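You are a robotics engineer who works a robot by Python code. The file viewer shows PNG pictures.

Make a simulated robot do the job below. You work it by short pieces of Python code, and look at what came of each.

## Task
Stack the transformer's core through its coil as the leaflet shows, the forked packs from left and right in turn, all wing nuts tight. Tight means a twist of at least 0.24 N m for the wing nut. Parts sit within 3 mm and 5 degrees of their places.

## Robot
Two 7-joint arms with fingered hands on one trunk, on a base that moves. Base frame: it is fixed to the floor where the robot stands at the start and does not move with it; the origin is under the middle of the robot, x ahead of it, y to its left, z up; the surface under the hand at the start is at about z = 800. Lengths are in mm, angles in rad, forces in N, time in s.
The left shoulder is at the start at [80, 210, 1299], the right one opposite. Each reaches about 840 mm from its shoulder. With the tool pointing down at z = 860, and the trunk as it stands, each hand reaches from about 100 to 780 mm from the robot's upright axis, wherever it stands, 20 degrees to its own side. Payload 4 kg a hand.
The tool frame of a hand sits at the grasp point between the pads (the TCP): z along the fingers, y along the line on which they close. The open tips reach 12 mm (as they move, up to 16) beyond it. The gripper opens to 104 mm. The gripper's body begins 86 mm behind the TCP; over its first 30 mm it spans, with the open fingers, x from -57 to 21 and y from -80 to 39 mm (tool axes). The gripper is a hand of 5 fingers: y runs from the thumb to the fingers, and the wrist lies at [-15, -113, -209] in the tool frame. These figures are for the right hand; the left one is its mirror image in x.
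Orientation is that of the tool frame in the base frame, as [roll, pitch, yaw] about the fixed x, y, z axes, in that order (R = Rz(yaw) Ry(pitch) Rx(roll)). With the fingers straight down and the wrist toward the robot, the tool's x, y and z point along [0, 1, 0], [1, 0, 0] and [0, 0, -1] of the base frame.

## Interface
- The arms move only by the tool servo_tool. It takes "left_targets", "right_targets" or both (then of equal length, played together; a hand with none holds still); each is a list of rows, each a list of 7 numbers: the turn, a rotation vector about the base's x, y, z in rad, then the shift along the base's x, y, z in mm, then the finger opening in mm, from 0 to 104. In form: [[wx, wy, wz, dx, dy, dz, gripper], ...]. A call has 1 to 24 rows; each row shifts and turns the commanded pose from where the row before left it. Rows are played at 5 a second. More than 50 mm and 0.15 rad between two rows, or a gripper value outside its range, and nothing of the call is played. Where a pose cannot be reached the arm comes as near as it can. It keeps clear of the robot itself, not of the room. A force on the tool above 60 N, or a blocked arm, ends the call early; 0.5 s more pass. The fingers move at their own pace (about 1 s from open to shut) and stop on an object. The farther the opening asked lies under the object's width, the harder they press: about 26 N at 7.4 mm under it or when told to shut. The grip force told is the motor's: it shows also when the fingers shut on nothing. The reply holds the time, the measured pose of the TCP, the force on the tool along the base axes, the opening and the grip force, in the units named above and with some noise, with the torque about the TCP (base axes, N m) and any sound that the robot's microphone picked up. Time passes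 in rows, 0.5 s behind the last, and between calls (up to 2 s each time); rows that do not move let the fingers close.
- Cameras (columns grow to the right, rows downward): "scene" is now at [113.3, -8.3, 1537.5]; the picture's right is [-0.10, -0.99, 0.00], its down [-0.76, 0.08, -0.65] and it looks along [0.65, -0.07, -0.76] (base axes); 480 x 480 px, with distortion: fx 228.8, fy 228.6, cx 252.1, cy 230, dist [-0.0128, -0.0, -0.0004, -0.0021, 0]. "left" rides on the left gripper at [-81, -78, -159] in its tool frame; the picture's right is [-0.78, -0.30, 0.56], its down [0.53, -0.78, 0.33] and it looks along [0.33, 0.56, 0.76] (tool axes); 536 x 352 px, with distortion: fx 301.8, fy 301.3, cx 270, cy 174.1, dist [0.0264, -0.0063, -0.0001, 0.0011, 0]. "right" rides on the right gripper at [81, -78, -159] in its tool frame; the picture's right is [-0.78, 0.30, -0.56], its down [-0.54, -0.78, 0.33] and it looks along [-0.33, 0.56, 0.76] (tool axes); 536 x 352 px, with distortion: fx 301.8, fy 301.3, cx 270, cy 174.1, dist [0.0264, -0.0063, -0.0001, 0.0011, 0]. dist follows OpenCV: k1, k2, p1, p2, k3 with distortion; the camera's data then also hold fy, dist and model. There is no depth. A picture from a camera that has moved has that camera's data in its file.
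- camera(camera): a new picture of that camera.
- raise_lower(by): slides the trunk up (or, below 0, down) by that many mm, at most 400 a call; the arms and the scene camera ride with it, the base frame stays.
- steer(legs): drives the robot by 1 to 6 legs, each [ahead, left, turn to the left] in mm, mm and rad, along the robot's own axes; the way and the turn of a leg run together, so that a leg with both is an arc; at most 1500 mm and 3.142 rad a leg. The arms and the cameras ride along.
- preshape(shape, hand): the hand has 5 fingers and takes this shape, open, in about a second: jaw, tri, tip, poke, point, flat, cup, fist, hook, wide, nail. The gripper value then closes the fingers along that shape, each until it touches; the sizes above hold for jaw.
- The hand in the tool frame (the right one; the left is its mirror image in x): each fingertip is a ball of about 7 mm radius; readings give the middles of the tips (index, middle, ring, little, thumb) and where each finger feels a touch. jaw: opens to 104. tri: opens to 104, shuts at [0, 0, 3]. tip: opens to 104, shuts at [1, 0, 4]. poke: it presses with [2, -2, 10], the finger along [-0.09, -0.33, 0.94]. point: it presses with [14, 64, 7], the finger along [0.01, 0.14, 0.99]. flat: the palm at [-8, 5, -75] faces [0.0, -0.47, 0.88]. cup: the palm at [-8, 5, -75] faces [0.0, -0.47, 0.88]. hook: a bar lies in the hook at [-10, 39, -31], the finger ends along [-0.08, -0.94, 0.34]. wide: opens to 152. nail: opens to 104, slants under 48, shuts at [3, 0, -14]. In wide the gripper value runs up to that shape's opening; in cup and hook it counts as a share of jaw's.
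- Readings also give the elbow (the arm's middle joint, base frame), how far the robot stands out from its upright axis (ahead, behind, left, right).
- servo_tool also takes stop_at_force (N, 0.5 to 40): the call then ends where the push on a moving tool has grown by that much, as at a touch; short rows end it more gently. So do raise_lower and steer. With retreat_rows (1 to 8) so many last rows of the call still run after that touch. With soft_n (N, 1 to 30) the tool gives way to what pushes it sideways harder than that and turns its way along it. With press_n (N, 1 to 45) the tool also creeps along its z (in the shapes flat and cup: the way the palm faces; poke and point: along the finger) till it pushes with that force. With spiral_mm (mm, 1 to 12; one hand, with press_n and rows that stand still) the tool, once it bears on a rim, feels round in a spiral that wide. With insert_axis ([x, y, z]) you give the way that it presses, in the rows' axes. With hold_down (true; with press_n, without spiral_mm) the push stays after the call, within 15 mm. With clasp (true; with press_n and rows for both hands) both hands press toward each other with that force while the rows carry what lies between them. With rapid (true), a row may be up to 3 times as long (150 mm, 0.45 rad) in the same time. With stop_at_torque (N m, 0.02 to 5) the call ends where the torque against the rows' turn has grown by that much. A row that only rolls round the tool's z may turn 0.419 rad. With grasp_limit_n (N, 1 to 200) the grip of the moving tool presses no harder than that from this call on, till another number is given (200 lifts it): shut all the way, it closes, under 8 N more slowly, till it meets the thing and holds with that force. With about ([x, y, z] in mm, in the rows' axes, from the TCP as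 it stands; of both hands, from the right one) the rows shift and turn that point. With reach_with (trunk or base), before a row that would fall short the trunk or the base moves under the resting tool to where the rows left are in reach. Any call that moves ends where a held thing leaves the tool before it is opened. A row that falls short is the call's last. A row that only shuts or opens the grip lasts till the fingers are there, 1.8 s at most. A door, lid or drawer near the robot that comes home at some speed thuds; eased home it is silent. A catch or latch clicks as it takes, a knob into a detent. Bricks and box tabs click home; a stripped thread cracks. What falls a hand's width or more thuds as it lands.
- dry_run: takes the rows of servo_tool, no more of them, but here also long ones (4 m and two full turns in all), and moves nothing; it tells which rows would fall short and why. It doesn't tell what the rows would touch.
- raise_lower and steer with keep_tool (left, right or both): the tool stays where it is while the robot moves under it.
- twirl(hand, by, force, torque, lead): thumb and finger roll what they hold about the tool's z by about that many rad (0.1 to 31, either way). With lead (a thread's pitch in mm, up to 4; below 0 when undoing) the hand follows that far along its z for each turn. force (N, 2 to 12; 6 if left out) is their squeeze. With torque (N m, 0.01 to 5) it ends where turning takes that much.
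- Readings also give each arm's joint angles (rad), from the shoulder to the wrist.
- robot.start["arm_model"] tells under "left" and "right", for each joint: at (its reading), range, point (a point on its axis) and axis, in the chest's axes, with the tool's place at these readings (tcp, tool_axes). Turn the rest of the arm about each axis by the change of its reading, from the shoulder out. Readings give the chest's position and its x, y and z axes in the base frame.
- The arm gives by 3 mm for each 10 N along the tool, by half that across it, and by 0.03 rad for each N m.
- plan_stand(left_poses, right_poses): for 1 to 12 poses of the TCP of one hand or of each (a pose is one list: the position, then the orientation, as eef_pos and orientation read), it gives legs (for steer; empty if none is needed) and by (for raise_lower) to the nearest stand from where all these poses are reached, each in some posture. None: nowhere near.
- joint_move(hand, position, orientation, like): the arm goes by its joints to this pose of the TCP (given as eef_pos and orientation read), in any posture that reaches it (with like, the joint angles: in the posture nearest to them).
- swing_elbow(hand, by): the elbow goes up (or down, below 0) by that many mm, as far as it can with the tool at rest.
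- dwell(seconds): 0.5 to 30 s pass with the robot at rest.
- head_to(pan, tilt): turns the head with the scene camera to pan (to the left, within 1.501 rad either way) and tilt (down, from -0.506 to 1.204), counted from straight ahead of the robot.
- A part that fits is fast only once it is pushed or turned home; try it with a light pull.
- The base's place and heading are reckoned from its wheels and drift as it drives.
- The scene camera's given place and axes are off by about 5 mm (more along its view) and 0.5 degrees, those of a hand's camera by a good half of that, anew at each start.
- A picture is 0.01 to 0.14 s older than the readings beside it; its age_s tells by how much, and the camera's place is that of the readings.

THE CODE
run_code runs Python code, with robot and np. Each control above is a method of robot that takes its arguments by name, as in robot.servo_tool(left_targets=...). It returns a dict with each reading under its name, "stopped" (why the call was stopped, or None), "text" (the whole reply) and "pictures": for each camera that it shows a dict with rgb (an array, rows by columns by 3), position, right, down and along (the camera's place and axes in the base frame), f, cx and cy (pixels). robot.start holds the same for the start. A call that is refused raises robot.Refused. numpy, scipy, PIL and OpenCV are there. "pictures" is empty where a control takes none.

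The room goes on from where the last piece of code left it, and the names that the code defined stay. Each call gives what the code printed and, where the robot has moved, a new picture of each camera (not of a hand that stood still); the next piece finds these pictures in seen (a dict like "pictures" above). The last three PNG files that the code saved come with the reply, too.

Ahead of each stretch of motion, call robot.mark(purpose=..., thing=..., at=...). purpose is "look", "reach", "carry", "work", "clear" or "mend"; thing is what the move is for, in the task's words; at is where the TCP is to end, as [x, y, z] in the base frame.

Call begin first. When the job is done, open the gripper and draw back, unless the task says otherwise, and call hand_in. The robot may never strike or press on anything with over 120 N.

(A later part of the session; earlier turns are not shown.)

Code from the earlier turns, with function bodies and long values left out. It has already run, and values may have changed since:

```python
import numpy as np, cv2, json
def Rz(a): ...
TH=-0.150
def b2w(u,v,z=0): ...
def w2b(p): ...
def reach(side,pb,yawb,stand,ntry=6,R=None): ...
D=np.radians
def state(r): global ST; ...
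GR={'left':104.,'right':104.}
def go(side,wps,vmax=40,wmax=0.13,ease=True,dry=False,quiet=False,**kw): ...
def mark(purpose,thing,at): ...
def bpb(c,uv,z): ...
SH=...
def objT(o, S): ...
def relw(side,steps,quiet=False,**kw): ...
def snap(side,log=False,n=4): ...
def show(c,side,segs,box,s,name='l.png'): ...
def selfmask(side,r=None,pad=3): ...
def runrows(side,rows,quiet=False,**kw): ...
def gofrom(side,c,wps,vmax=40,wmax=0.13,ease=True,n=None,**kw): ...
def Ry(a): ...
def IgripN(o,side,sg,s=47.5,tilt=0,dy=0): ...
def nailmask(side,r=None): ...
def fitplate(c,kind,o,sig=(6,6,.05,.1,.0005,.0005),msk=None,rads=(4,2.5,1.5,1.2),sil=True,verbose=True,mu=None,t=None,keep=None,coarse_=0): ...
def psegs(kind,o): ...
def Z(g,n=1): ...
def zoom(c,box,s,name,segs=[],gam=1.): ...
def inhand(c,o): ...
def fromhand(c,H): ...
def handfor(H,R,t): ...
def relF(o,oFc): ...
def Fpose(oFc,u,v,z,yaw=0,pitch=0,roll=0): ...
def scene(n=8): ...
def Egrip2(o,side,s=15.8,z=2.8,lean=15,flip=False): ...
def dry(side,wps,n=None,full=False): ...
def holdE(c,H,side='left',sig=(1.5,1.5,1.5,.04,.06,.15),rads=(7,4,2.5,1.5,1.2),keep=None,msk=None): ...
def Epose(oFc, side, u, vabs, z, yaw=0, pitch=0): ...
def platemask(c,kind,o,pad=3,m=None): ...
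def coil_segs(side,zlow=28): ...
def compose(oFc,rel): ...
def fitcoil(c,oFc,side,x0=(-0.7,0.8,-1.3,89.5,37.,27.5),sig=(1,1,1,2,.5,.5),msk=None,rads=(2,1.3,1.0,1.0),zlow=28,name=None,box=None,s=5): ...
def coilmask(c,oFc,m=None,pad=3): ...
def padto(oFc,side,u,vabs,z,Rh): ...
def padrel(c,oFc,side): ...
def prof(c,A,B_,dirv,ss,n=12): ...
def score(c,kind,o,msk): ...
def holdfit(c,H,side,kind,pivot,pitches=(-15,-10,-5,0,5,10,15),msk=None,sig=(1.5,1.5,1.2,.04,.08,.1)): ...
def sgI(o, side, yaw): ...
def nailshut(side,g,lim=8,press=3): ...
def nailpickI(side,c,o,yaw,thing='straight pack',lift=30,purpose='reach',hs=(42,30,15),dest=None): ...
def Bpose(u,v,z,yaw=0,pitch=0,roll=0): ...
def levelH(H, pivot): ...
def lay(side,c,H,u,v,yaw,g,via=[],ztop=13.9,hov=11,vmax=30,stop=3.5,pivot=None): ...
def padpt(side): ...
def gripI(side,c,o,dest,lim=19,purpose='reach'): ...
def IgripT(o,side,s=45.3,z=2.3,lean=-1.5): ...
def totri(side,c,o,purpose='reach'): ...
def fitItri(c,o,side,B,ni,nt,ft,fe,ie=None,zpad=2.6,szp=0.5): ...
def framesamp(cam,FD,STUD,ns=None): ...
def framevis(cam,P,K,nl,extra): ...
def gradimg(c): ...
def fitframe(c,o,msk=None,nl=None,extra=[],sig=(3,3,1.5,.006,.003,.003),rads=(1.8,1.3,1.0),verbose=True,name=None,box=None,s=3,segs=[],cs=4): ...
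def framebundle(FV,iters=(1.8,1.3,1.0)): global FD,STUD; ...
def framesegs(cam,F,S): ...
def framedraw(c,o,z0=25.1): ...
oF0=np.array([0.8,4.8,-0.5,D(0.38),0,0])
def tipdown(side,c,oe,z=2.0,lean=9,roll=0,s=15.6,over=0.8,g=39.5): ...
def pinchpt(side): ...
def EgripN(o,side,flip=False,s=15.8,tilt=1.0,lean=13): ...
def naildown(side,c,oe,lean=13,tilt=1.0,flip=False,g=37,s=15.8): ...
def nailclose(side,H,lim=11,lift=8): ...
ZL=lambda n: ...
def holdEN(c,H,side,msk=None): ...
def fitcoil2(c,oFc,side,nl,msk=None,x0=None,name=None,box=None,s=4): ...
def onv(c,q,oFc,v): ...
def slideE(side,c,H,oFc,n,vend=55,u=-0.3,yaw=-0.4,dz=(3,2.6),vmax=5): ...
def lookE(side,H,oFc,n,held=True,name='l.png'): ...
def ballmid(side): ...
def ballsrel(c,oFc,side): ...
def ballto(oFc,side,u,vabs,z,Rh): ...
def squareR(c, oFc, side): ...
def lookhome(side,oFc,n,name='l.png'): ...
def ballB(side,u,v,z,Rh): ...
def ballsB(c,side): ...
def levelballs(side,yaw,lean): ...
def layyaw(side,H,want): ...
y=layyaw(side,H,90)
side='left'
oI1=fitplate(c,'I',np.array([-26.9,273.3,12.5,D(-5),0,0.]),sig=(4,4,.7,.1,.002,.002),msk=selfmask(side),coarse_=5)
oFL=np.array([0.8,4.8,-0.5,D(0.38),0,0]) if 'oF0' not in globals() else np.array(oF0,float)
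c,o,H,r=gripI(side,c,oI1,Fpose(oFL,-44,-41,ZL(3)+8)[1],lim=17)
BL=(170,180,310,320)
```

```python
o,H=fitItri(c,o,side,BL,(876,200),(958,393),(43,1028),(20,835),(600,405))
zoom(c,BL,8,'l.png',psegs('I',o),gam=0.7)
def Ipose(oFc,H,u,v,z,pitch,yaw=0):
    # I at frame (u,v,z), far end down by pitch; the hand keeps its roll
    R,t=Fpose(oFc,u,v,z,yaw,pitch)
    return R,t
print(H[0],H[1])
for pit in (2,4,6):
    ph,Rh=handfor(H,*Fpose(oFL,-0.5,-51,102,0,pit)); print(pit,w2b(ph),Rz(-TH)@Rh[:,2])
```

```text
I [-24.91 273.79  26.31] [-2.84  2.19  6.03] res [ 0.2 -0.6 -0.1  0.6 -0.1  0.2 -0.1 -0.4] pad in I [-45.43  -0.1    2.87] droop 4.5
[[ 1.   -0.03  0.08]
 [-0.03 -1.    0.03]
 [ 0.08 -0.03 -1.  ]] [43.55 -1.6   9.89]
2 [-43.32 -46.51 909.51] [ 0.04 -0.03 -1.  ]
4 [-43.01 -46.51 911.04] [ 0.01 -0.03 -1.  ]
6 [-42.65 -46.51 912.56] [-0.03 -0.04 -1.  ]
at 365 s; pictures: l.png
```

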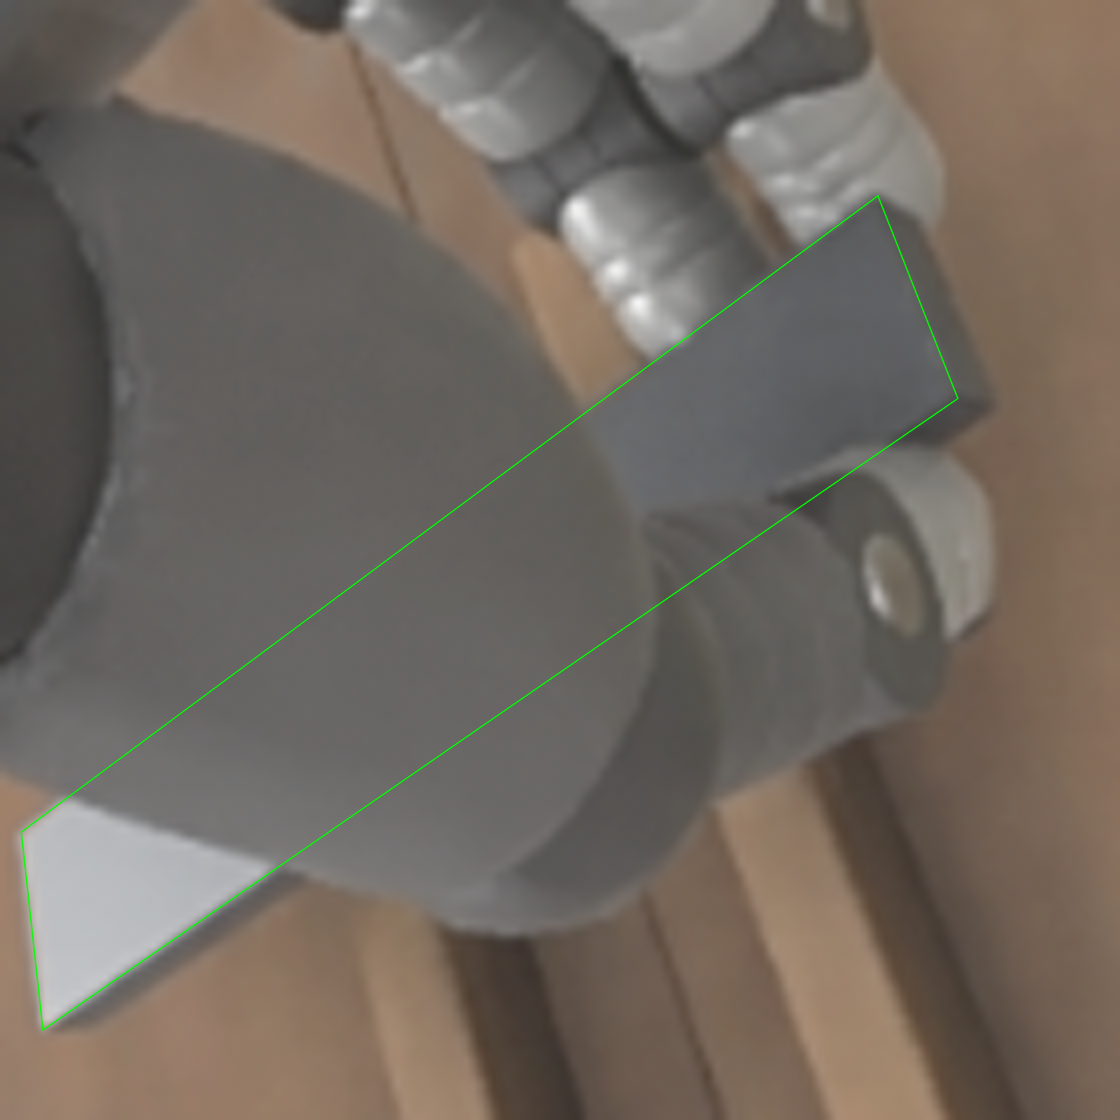

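```python
def carryI(side,c,H,oFc,pit=4.5):
    sg=-1 if side=='left' else 1
    ph,Rh=handfor(H,*Fpose(oFc,-0.5,sg*51,102,0,pit))
    p0=c['hp']; b0=w2b(p0); bh=w2b(ph)
    w1=b2w(b0[0]+0.3*(bh[0]-b0[0]),b0[1]+sg*70,b0[2]+48); w2=b2w(bh[0],-sg*110,bh[2]+3); w3=b2w(bh[0],sg*15,bh[2]+3)
    return [(w1,Rh,0),(w2,Rh,0),(w3,Rh,0),(ph,Rh,0)]
wps=carryI(side,c,H,oFL); dry(side,wps)
r=gofrom(side,c,wps,vmax=32)
c=snap(side); o=fromhand(c,H)
oFL=fitframe(c,oFL,platemask(c,'I',o,m=selfmask(side)),nl=2,name='m.png',box=(136,0,536,352),s=3,segs=psegs('I',o))
zoom(c,BL,8,'l.png',psegs('I',o),gam=0.7); print(relF(o,oFL))
```

```text
every row is in reach
left p [677.5 -24.2 912.6] bench [-46.23 115.18 912.6 ] yaw -91.38 zaxis [-0.01 -0.04 -1.  ] F [0.5, -0.3, -0.3] M [0.0, -0.01, 0.04] w 0.4 gf 0.1
t 368.7 stopped: stopped in row 8 (left hand): the held thing left the tool; the commanded pose is now the measured one ["left joints allow a turn about the tool's z of: [0.524, -2.269]", 'stops so far: 1', 'stopped in row 8 (left hand): the held thing left the tool; the commanded pose is now the measured one']
frame [0.27 6.15 0.09] [ 0.47 -0.07  0.  ] n 246 / 298 med 0.13 sd [0.14 0.36 0.58]
[ -0.84 107.87 104.23  -0.24   4.52  -0.14]
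at 369 s; pictures: scene, left, m.png, l.png
```

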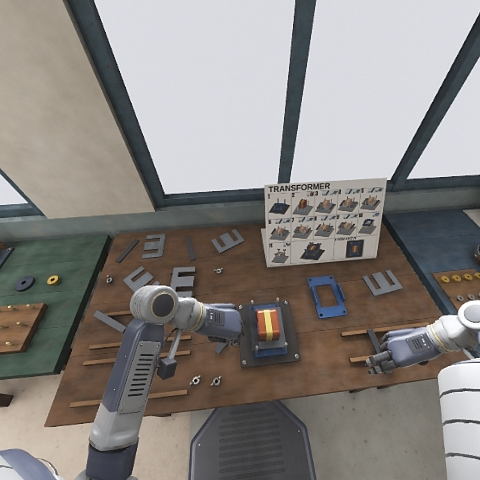

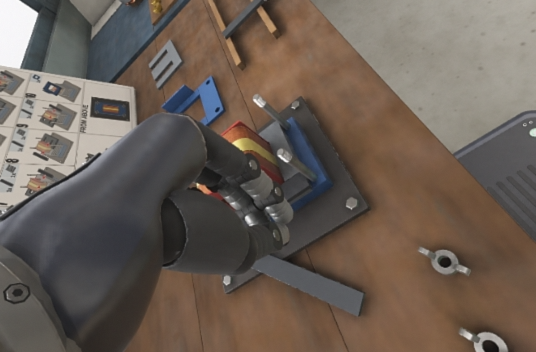

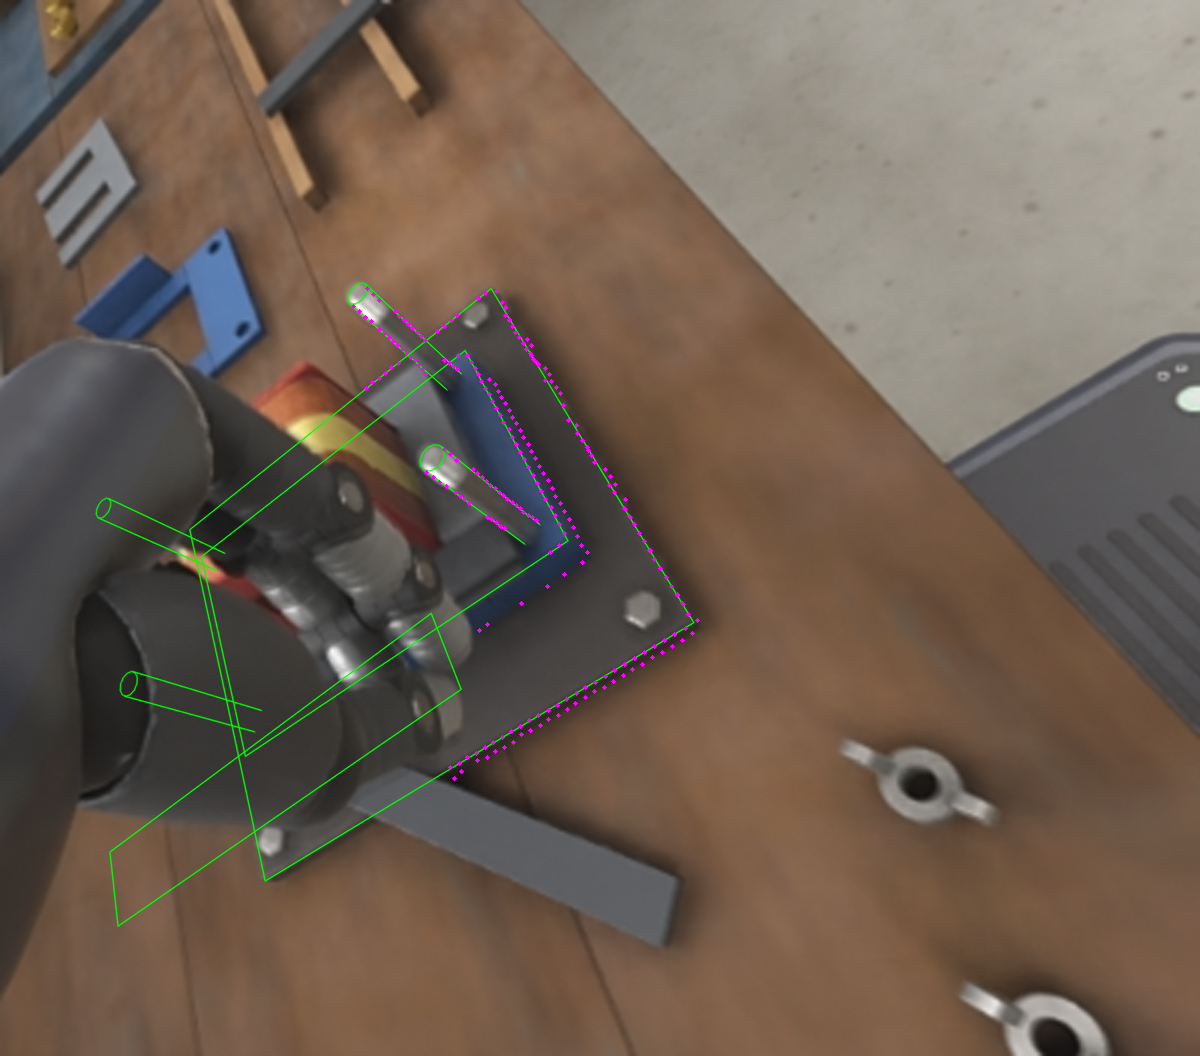

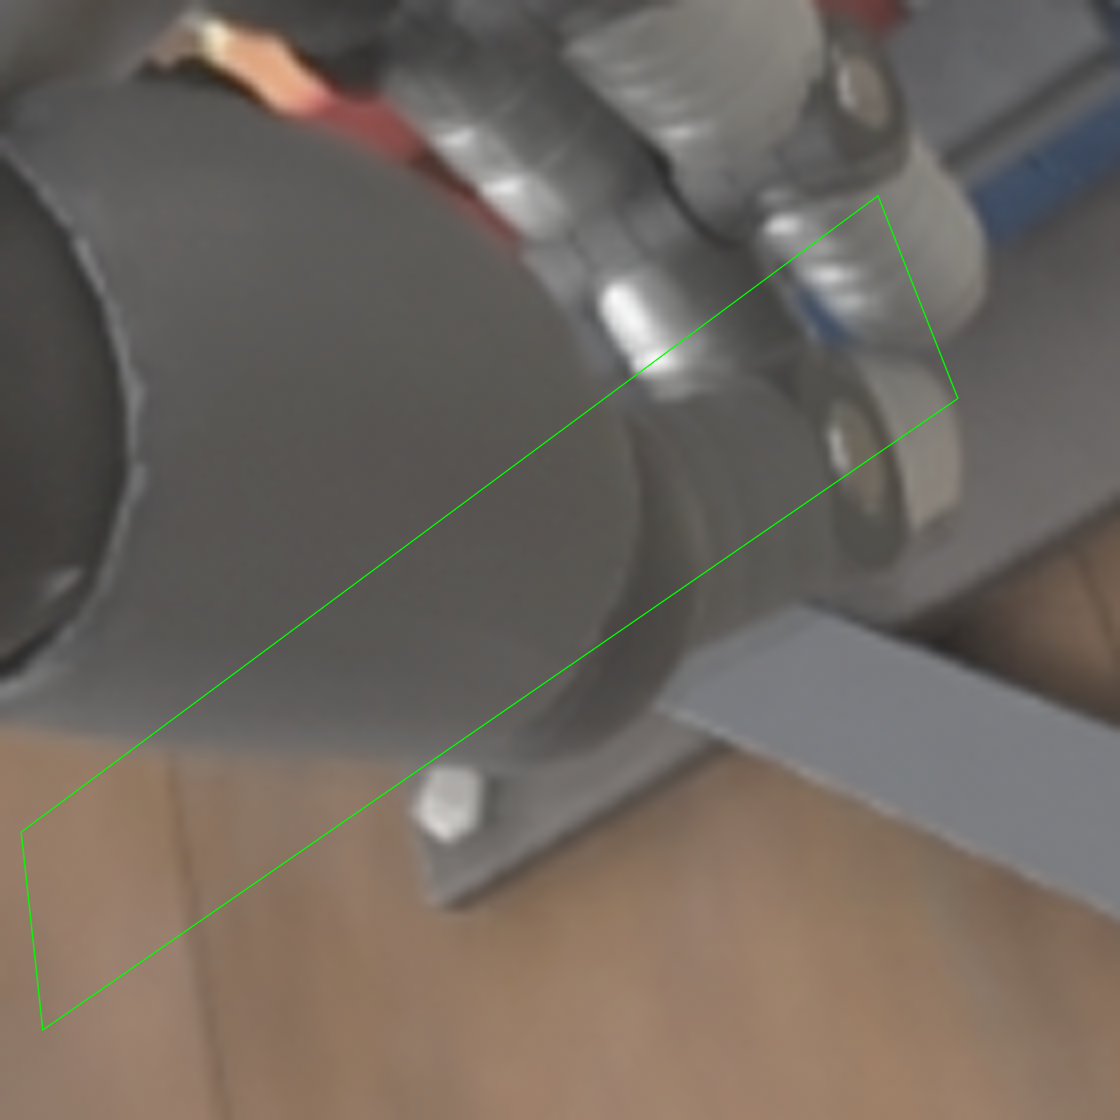

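```python
A=bpb(c,(363,292.5),806); B_=bpb(c,(356,314),806); C_=bpb(c,(253,268),813); print(A,B_,C_)
```

```text
[-51.38 151.4  806.  ] [-38.21 163.33 806.  ] [ 40.4   86.72 813.  ]
at 369 s; pictures: none, as the robot has not moved
```

```python
e0=(A+B_)[:2]/2; d=C_[:2]-B_[:2]; y0=np.arctan2(d[1],d[0]); cen=e0+57*np.array([np.cos(y0),np.sin(y0)])
o=np.array([cen[0],cen[1],4.2,y0,0,D(-4.2)])
o=fitplate(c,'I',o,sig=(3,3,1,.05,.03,.02),msk=selfmask(side),coarse_=3)
show(c,side,psegs('I',o),(200,200,420,352),5); oI1=o.copy()
R,t=objT(o,SH); print([w2b(R@np.array([x,y,0])+t) for x in (-57,57) for y in (-9.5,9.5)])
for sg in (1,-1):
    pg,Rg=IgripN(o,side,sg,s=0); print(sg,w2b(pg),np.degrees(np.arctan2(Rg[1,1],Rg[0,1])-TH),w2b(pg+Rg[:,1]*45),w2b(pg-Rg[:,1]*52))
```

```text
fit I [ -2.94 116.63   4.38] [-45.09  -2.13  -5.56] n 101 med 0.09 bias 0.12 sd [0.38 0.27 0.97] [0.16 0.87 0.87]
[array([-49.8 , 150.05, 799.2 ]), array([-36.33, 163.43, 798.5 ]), array([ 30.44,  69.84, 810.25]), array([ 43.92,  83.22, 809.55])]
1 [ -2.28 115.57 796.96] 44.805845347525086 [ 29.63 147.26 795.3 ] [-39.14  78.95 798.89]
-1 [ -2.98 116.27 796.87] -135.1941546524749 [-34.89  84.58 798.53] [ 33.89 152.89 794.94]
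at 369 s; pictures: l.png
```

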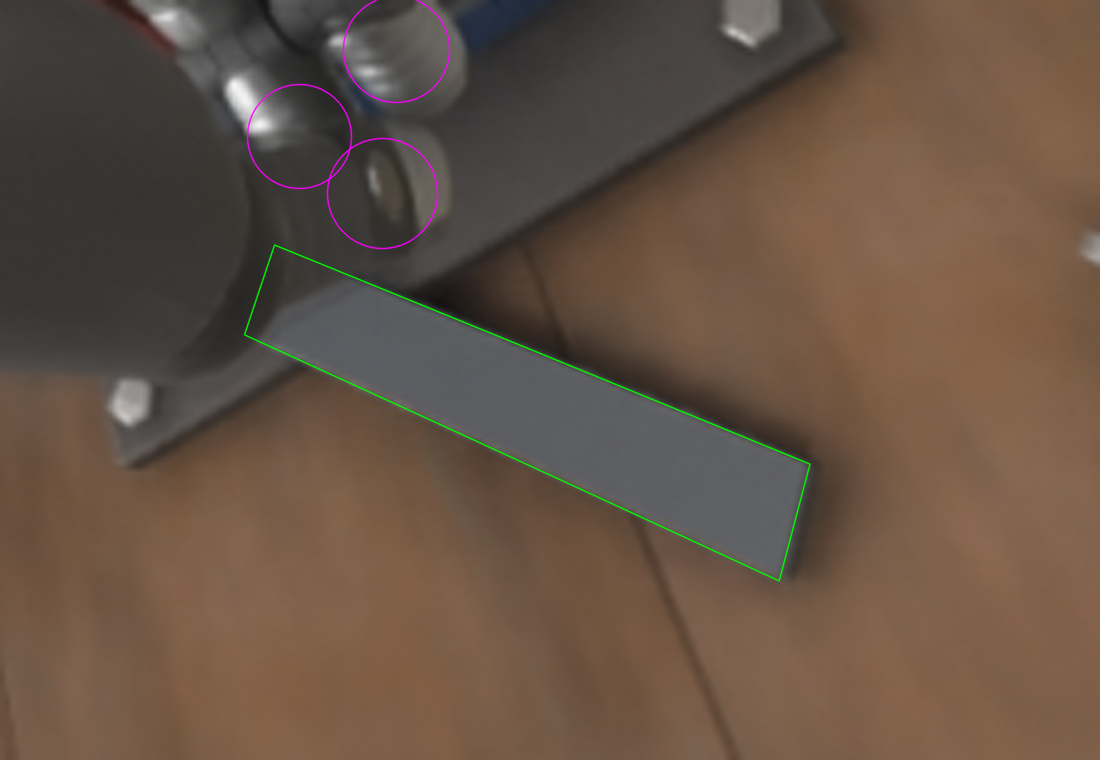

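```python
of=oI1.copy(); of[2]=0; of[4]=of[5]=0
for sg in (1,-1):
    pg,Rg=IgripN(of,side,sg,s=0)
    print(sg); dry(side,[(pg+[0,0,60],Rg,29),(pg+[0,0,20],Rg,29),(pg,Rg,29)])
    print(reach('left',w2b(pg),0,(-338,85,0.009,0),R=Rz(-TH)@Rg))
print(ST['left_joint angles'],ST['left_elbow'])
```

```text
1
every row is in reach
(array([-0.43,  0.07, -0.6 ,  1.45, -0.58, -1.66,  1.8 ]), np.float64(8.411346833614623e-06))
-1
every row is in reach
(array([-0.21,  0.28, -0.14,  1.21,  0.62, -1.77, -1.99]), np.float64(3.0384302788899553e-05))
[-0.548, -0.07, 0.284, 1.953, 0.688, -1.669, -1.192] [456.0, 205.3, 1001.3]
at 371 s; pictures: scene
```

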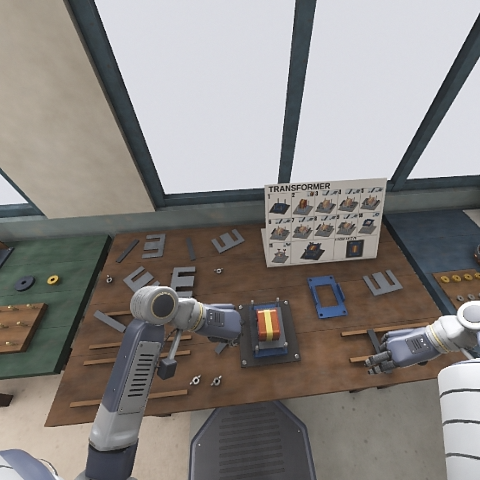

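```python
def flatI(o):
    of=o.copy(); of[2]=0; of[4]=of[5]=0; return of
pg,Rg=IgripN(flatI(oI1),side,-1,s=0); mark('mend','straight pack',pg)
r=state(robot.preshape(shape='nail',hand=side)); GR[side]=104
r=go(side,[(pg+[0,0,62],Rg,29),(pg+[0,0,22],Rg,29)],vmax=20)
c=snap(side); oI1=fitplate(c,'I',oI1,sig=(3,3,.7,.05,.02,.01),msk=nailmask(side),coarse_=3)
show(c,side,psegs('I',oI1),(136,100,436,352),3)
```

```text
left p [719.3 -28.2 816.4] bench [ -4.3  117.48 816.4 ] yaw -135.32 zaxis [-0.  0. -1.] F [-0.3, -0.2, 1.0] M [-0.02, 0.0, 0.01] w 29.0 gf 0.0
t 375.3 stopped: None ["left joints allow a turn about the tool's z of: [2.094, -3.665]", 'stops so far: 1']
fit I [ -3.78 116.92   4.35] [-44.74  -4.43  -5.54] n 75 med 0.12 bias 0.05 sd [0.19 0.32 0.67] [0.27 0.84 0.54]
at 376 s; pictures: scene, left, l.png
```

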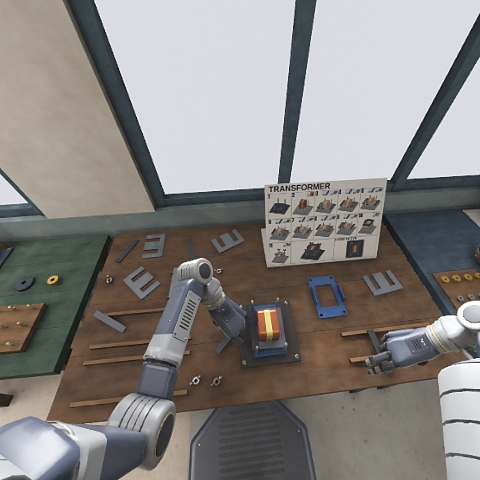

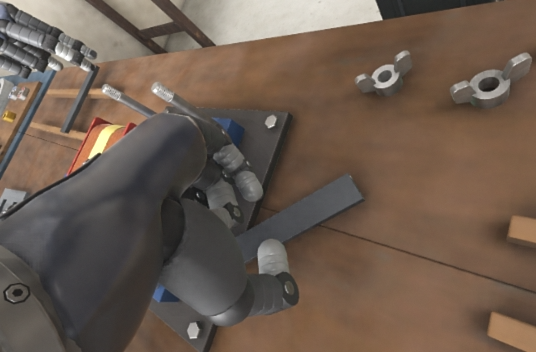

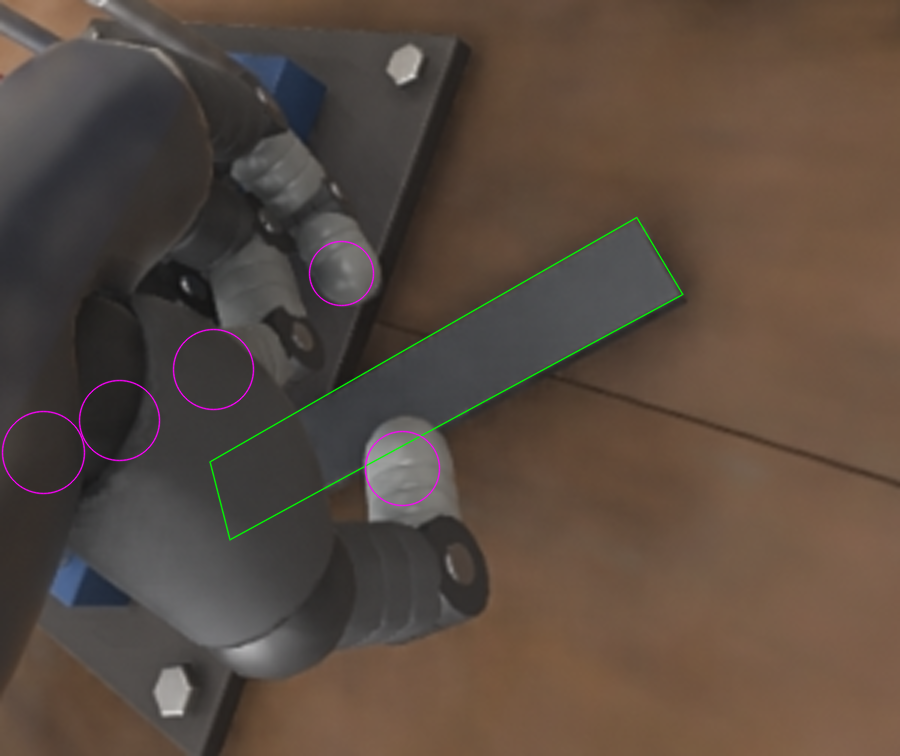

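```python
pg,Rg=IgripN(flatI(oI1),side,-1,s=0)
r=gofrom(side,c,[(pg+[0,0,3.0],Rg,29)],vmax=6,stop_at_force=3)
c=snap(side); oI1=fitplate(c,'I',oI1,sig=(2,2,.7,.05,.02,.01),msk=nailmask(side)); H=inhand(c,oI1); print(H[0].T@(pinchpt(side)-H[1]))
r=runrows(side,Z(0,1),grasp_limit_n=8)
if r[side+'_gripper_force']>5 and r[side+'_gripper_width']>8:
    mark('mend','straight pack',b2w(-28,272,812))
    r=relw(side,[(0,0,4),(0,0,8),(0,1,8),(0,3,8)])
    c=snap(side); o,H=holdfit(c,H,side,'I',pinchpt(side))
    show(c,side,psegs('I',o),(136,100,436,352),3)
```

```text
left p [718.9 -26.8 797.2] bench [ -4.91 118.8  797.2 ] yaw -134.81 zaxis [ 0.  0. -1.] F [0.0, -0.6, 1.8] M [-0.06, 0.05, -0.01] w 28.4 gf 0.0
t 379.5 stopped: stopped in row 5 (left hand): the force on the tool changed by as much as was asked; the commanded pose now lies on the row's line, as far along as the tool got ['left_touch: [[1.1, 38.9, -13.0], -, -, -, -]', "left joints allow a turn about the tool's z of: [2.094, -3.84]", 'stops so far: 1', "stopped in row 5 (left hand): the force on the tool changed by as much as was asked; the commanded pose now lies on the row's line, as far along as the tool got"]
fit I [ -3.03 117.07   4.19] [-44.54  -5.81  -5.43] n 78 med 0.11 bias -0.05 sd [0.18 0.36 0.65] [0.26 0.78 0.46]
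[-0.63 -0.15  0.54]
left p [719.1 -26.4 797. ] bench [ -4.77 119.23 797.  ] yaw -134.69 zaxis [ 0.01  0.01 -1.  ] F [-0.7, 0.5, 1.5] M [0.03, -0.06, 0.05] w 13.2 gf 7.8
t 381.7 stopped: None ['left_mean force: [-0.21, 0.05, 0.77]', 'left_touch: [[-2.9, 8.8, -13.2], -, -, -, [-2.4, -10.6, -12.1]]', 'right_mean force: [0.03, 0.05, 0.0]', "left joints allow a turn about the tool's z of: [2.094, -3.84]", 'stops so far: 1']
left p [719.  -22.3 824.2] bench [ -5.48 123.26 824.2 ] yaw -134.75 zaxis [ 0.01  0.   -1.  ] F [0.0, 0.0, -0.7] M [0.0, -0.01, -0.01] w 12.3 gf 8.2
t 383.0 stopped: None ['left_touch: [[-2.6, 8.3, -13.0], -, -, -, [-1.3, -10.2, -6.8]]', "left joints allow a turn about the tool's z of: [2.094, -3.665]", 'stops so far: 1']
held: score 23.2 o [ -5.42 121.97  31.01] [-47.5  -19.09  -3.87] pivot in part [ 0.34 -0.32  1.22]
at 383 s; pictures: scene, left, l.png
```

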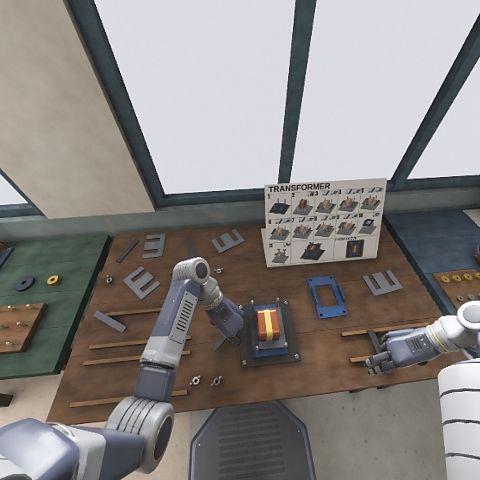

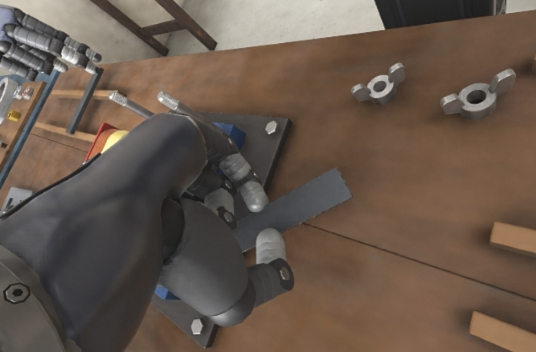

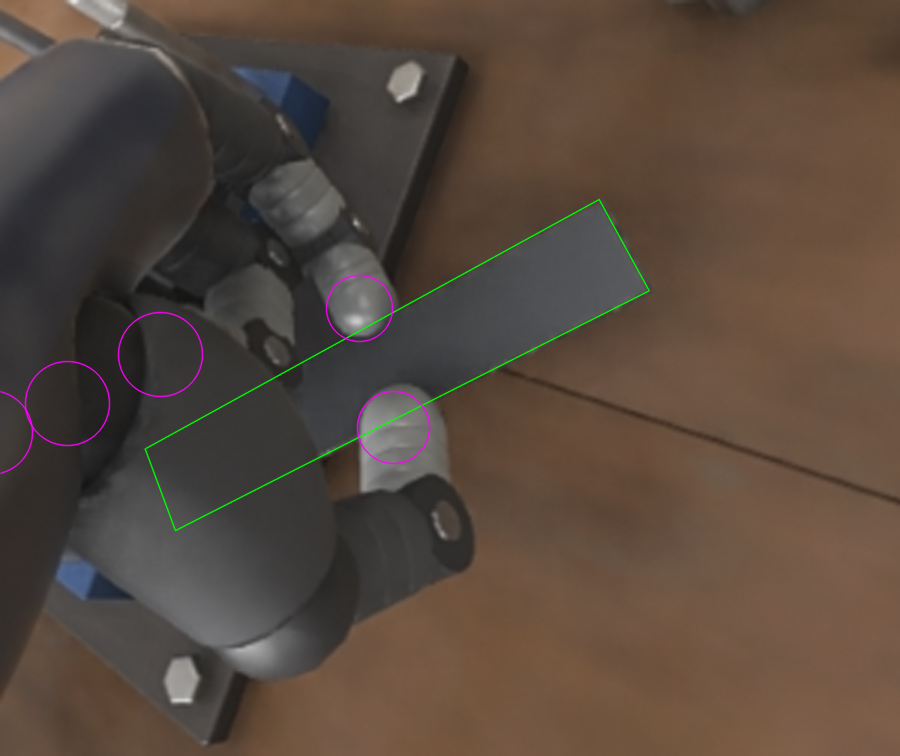

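```python
y=layyaw(side,H,-90); print(y)
r=lay(side,c,H,-28,272,y,30,via=[],ztop=13.0,hov=8,vmax=22)
c=snap(side); o=fitplate(c,'I',np.array([-28,272,12.5,0,0,0.]),sig=(4,4,.7,.1,.002,.002),msk=nailmask(side),coarse_=4)
show(c,side,psegs('I',o),(136,100,436,352),3)
```

```text
0
hover [-27.62 270.62 817.39] [-0.5, -0.1, -0.7] 11.4
left p [720.9 129.  811. ] bench [-26.21 273.15 811.  ] yaw -87.88 zaxis [-0. -0. -1.] F [-0.3, -0.9, -1.8] M [-0.01, 0.01, 0.0] w 12.4 gf 8.3
t 390.1 stopped: stopped in row 4 (left hand): the force on the tool changed by as much as was asked; the commanded pose now lies on the row's line, as far along as the tool got ['left_touch: [[-3.1, 8.6, -11.7], -, -, -, [0.3, -9.3, -8.2]]', "left joints allow a turn about the tool's z of: [0.524, -1.571]", 'stops so far: 1', "stopped in row 4 (left hand): the force on the tool changed by as much as was asked; the commanded pose now lies on the row's line, as far along as the tool got"]
fit I [-26.53 273.59  12.42] [ 0.55 -0.02 -0.01] n 76 med 0.11 bias 0.0 sd [0.18 0.35 0.66] [0.16 0.11 0.11]
at 392 s; pictures: scene, right, left, l.png
```

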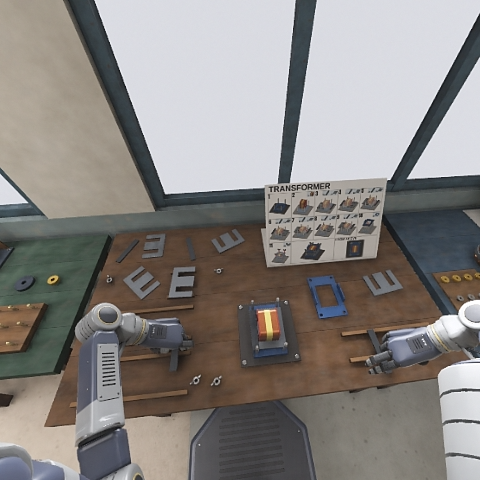

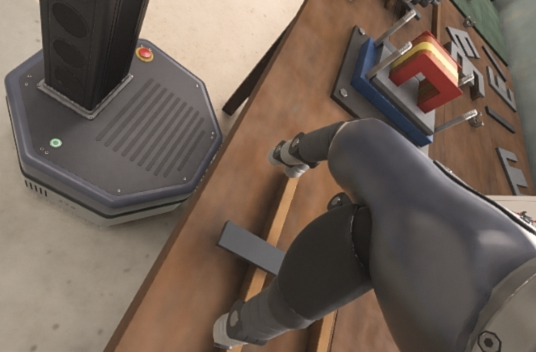

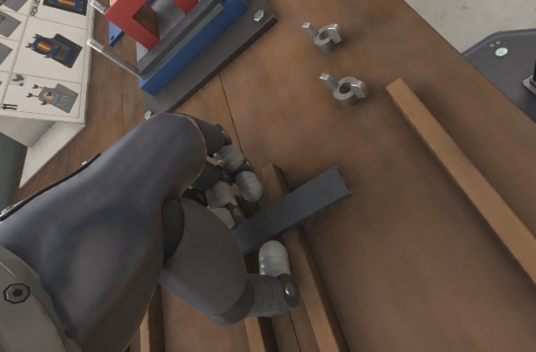

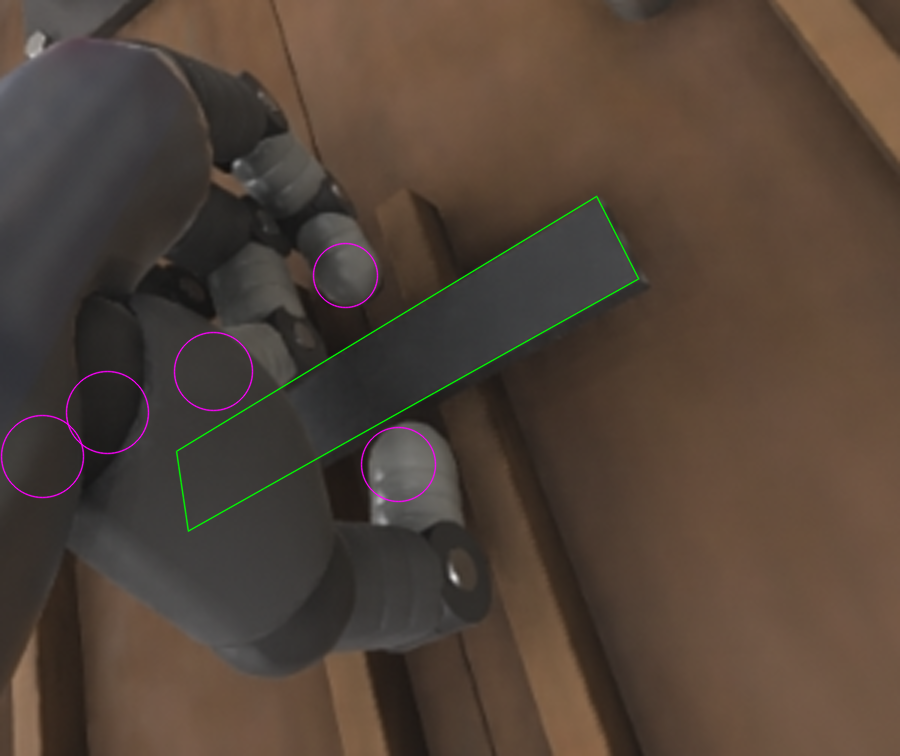

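```python
def totip(side,c,o,purpose='reach',s=46.5,shape='tip'):
    pg,Rg=IgripT(o,side,s=s,z=2.8,lean=0); mark(purpose,'straight pack',pg)
    r=gofrom(side,c,[(c['hp']+[0,0,16],c['hR'],30),(pg+[0,0,31],Rg,30)],vmax=25,quiet=True)
    r=state(robot.preshape(shape=shape,hand=side)); GR[side]=104
    c=snap(side); o=fitplate(c,'I',o,sig=(4,4,.7,.1,.002,.002),msk=selfmask(side),coarse_=5)
    return c,o
def tipI(side,c,o,lim=8,s=46.5,z=2.8,g=31):
    pg,Rg=IgripT(o,side,s=s,z=z,lean=0)
    r=gofrom(side,c,[(pg+[0,0,15],Rg,g),(pg-[0,0,0.8],Rg,g)],vmax=8,stop_at_force=3,quiet=True)
    print('at end',r['stopped'],r.get(side+'_touch'),r[side+'_fingertips'])
    c=snap(side); o=fitplate(c,'I',o,sig=(3,3,.7,.05,.002,.002),msk=selfmask(side),coarse_=3)
    pg,Rg=IgripT(o,side,s=s,z=z,lean=0); d=pg-c['hp']; print('left to go',c['hR'].T@d)
    if np.linalg.norm(d)>0.9: r=runrows(side,[[0,0,0,*map(float,d),float(g)]],quiet=True)
    r=runrows(side,Z(0,1),grasp_limit_n=lim,quiet=True); print(r[side+'_gripper_width'],r[side+'_gripper_force'],r.get(side+'_touch'),r[side+'_fingertips'],r[side+'_ft_force'])
    c=snap(side); o=fitplate(c,'I',o,sig=(2,2,.7,.05,.02,.005),msk=selfmask(side)); H=inhand(c,o); print('pad in I',H[0].T@(padpt(side)-H[1]))
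    return c,o,H,r
c,o=totip(side,c,o,'mend')
c,o,H,r=tipI(side,c,o,lim=9)
zoom(c,BL,8,'l.png',psegs('I',o),gam=0.7)
```

```text
fit I [-27.88 272.31  12.5 ] [ 0.45 -0.01 -0.02] n 59 med 0.13 bias 0.07 sd [0.31 0.33 0.68] [0.27 0.11 0.11]
at end None None [[-0.6, 17.8, 3.3], [8.9, -4.3, -48.9], [24.5, -6.4, -57.8], [36.2, -7.5, -62.5], [-0.7, -20.1, 1.5]]
fit I [-25.24 272.65  12.88] [ 0.59 -0.01 -0.05] n 44 med 0.1 bias 0.13 sd [0.31 0.26 0.45] [0.12 0.11 0.11]
left to go [0.72 0.37 0.71]
15.3 8.6 [[-0.2, 8.3, 4.6], None, None, None, [0.4, -10.2, 2.9]] [[0.4, 13.7, 4.3], [9.1, -4.9, -51.9], [24.9, -7.0, -60.6], [36.1, -6.3, -67.1], [-0.2, -14.6, 3.1]] [0.2, 0.2, 0.8]
fit I [-27.3  272.22  12.72] [ 0.36 -0.19 -0.13] n 41 med 0.11 bias 0.04 sd [0.36 0.3  0.55] [0.18 0.9  0.23]
pad in I [-46.32   0.09   2.42]
at 400 s; pictures: scene, left, l.png
```

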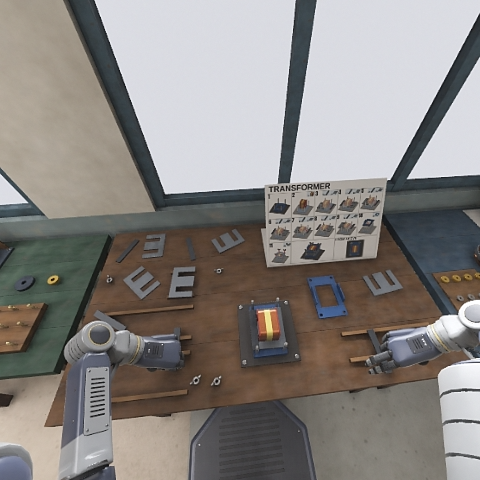

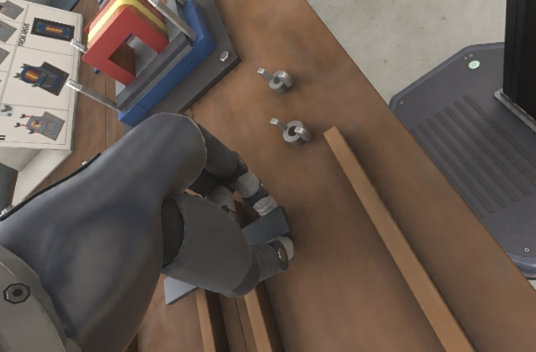

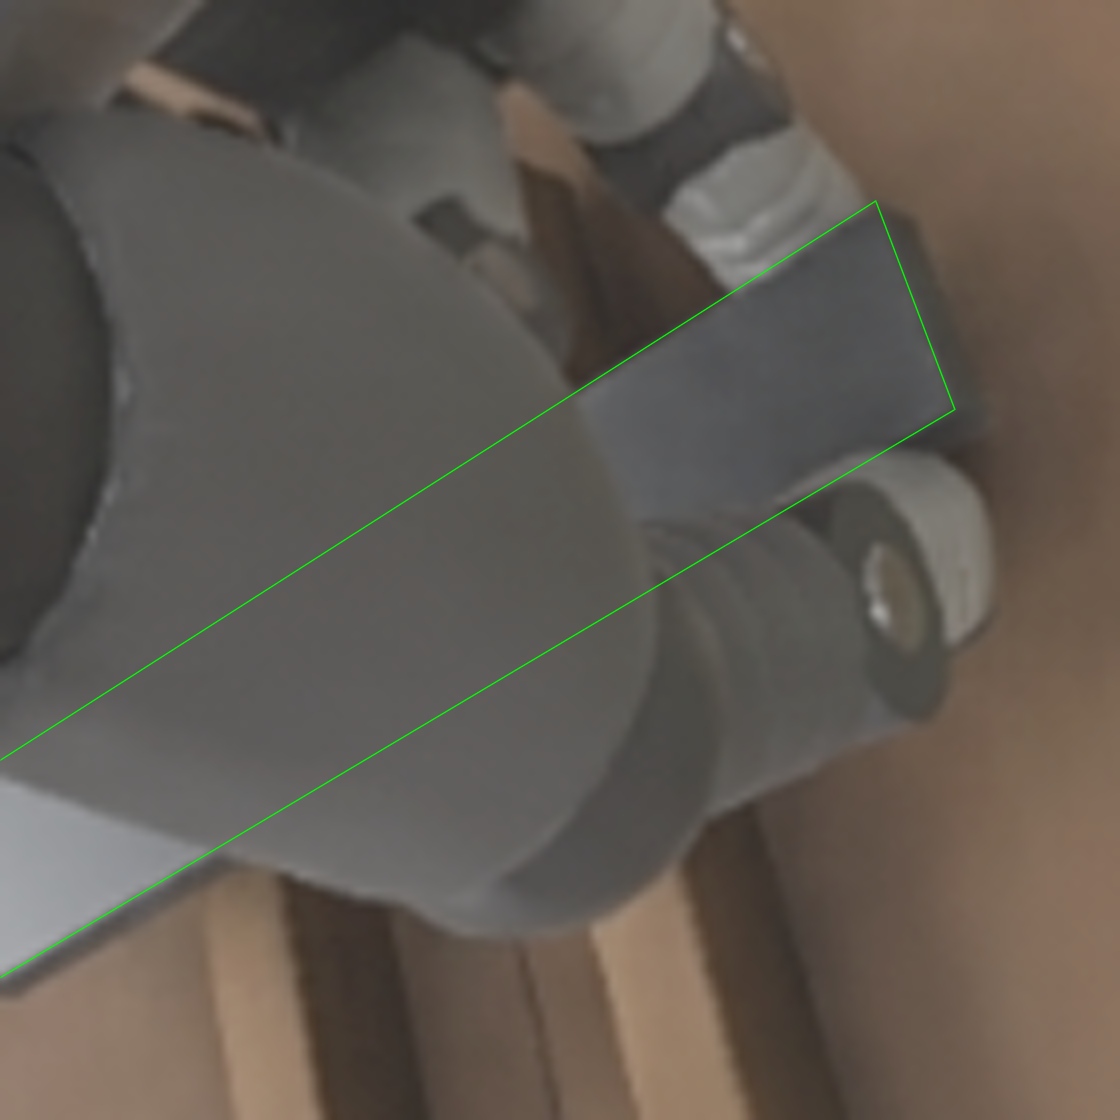

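```python
mark('carry','straight pack',b2w(-20,272,925))
r=relw(side,[(0,0,4),(1,0,8),(2,0,10),(3,0,10),(4,0,10),(4,0,8)])
print(r['left_fingertips'])
c=snap(side)
def pivH(H,side,deg):
    # the part turned about the pinch axis, far end down by deg
    Q=Ry(D(-deg if side=='left' else deg)); pv=padpt(side); return (Q@H[0],Q@(H[1]-pv)+pv)
H0=H
Hs=pivH(H0,side,35); o=fromhand(c,Hs); print(o[:3],np.degrees(o[3:]))
show(c,side,psegs('I',o),(136,100,436,352),4)
```

```text
left p [687.4 134.  869.5] bench [-60.08 273.09 869.5 ] yaw -89.6 zaxis [ 0.01 -0.   -1.  ] F [-0.1, 0.2, -1.4] M [0.01, 0.03, 0.01] w 15.3 gf 8.8
t 402.0 stopped: None ['left_touch: [[-0.3, 8.9, 3.0], -, -, -, [0.3, -10.1, 3.4]]', "left joints allow a turn about the tool's z of: [0.175, -1.571]", 'stops so far: 1']
[[0.4, 13.7, 4.3], [9.0, -2.5, -57.8], [25.4, -4.0, -64.6], [36.5, -5.4, -69.8], [-0.2, -14.6, 3.1]]
[-23.55 271.32  36.39] [ 0.43 -0.13 34.9 ]
at 402 s; pictures: scene, left, l.png
```

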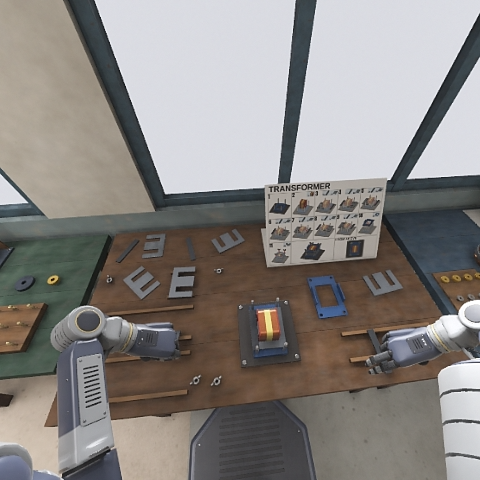

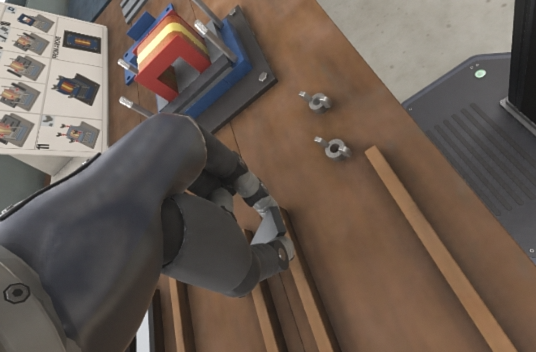

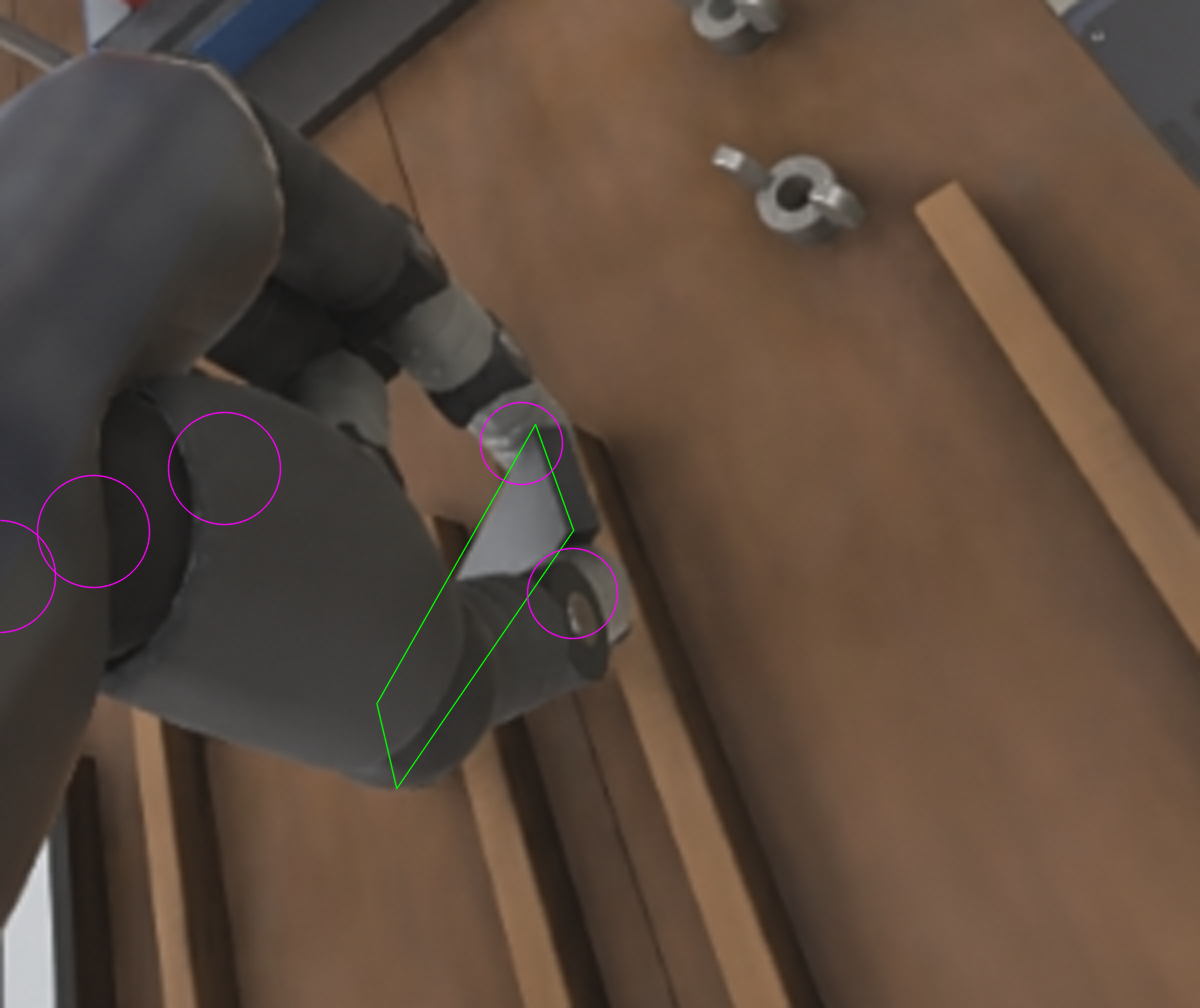

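```python
r=relw(side,[(6,0,7),(11,0,10),(14,0,9),(14,0,7),(12,0,6),(6,0,7),(1,0,7),(0,0,5)])
print(r['left_fingertips'])
c=snap(side)
segs=[]
for a in (70,88): segs+=psegs('I',fromhand(c,pivH(H0,side,a)))
zoom(c,(220,170,380,330),7,'l.png',segs,gam=0.7); zoom(c,(220,170,380,330),7,'m.png',[],gam=0.7)
```

```text
left p [753.2 126.3 927. ] bench [  6.13 275.31 927.  ] yaw -89.66 zaxis [ 0.   -0.01 -1.  ] F [0.0, 0.5, -1.4] M [0.01, -0.04, 0.01] w 14.8 gf 9.2
t 407.1 stopped: None ['left_touch: [[-1.4, 9.1, 4.1], -, -, -, [-0.5, -9.5, 2.8]]', "left joints allow a turn about the tool's z of: [2.793, -1.222]", 'stops so far: 1']
[[-0.8, 13.8, 3.8], [8.8, -1.5, -59.0], [25.4, -4.0, -64.6], [36.5, -5.4, -69.8], [-0.2, -14.6, 3.1]]
at 407 s; pictures: scene, left, l.png, m.png
```

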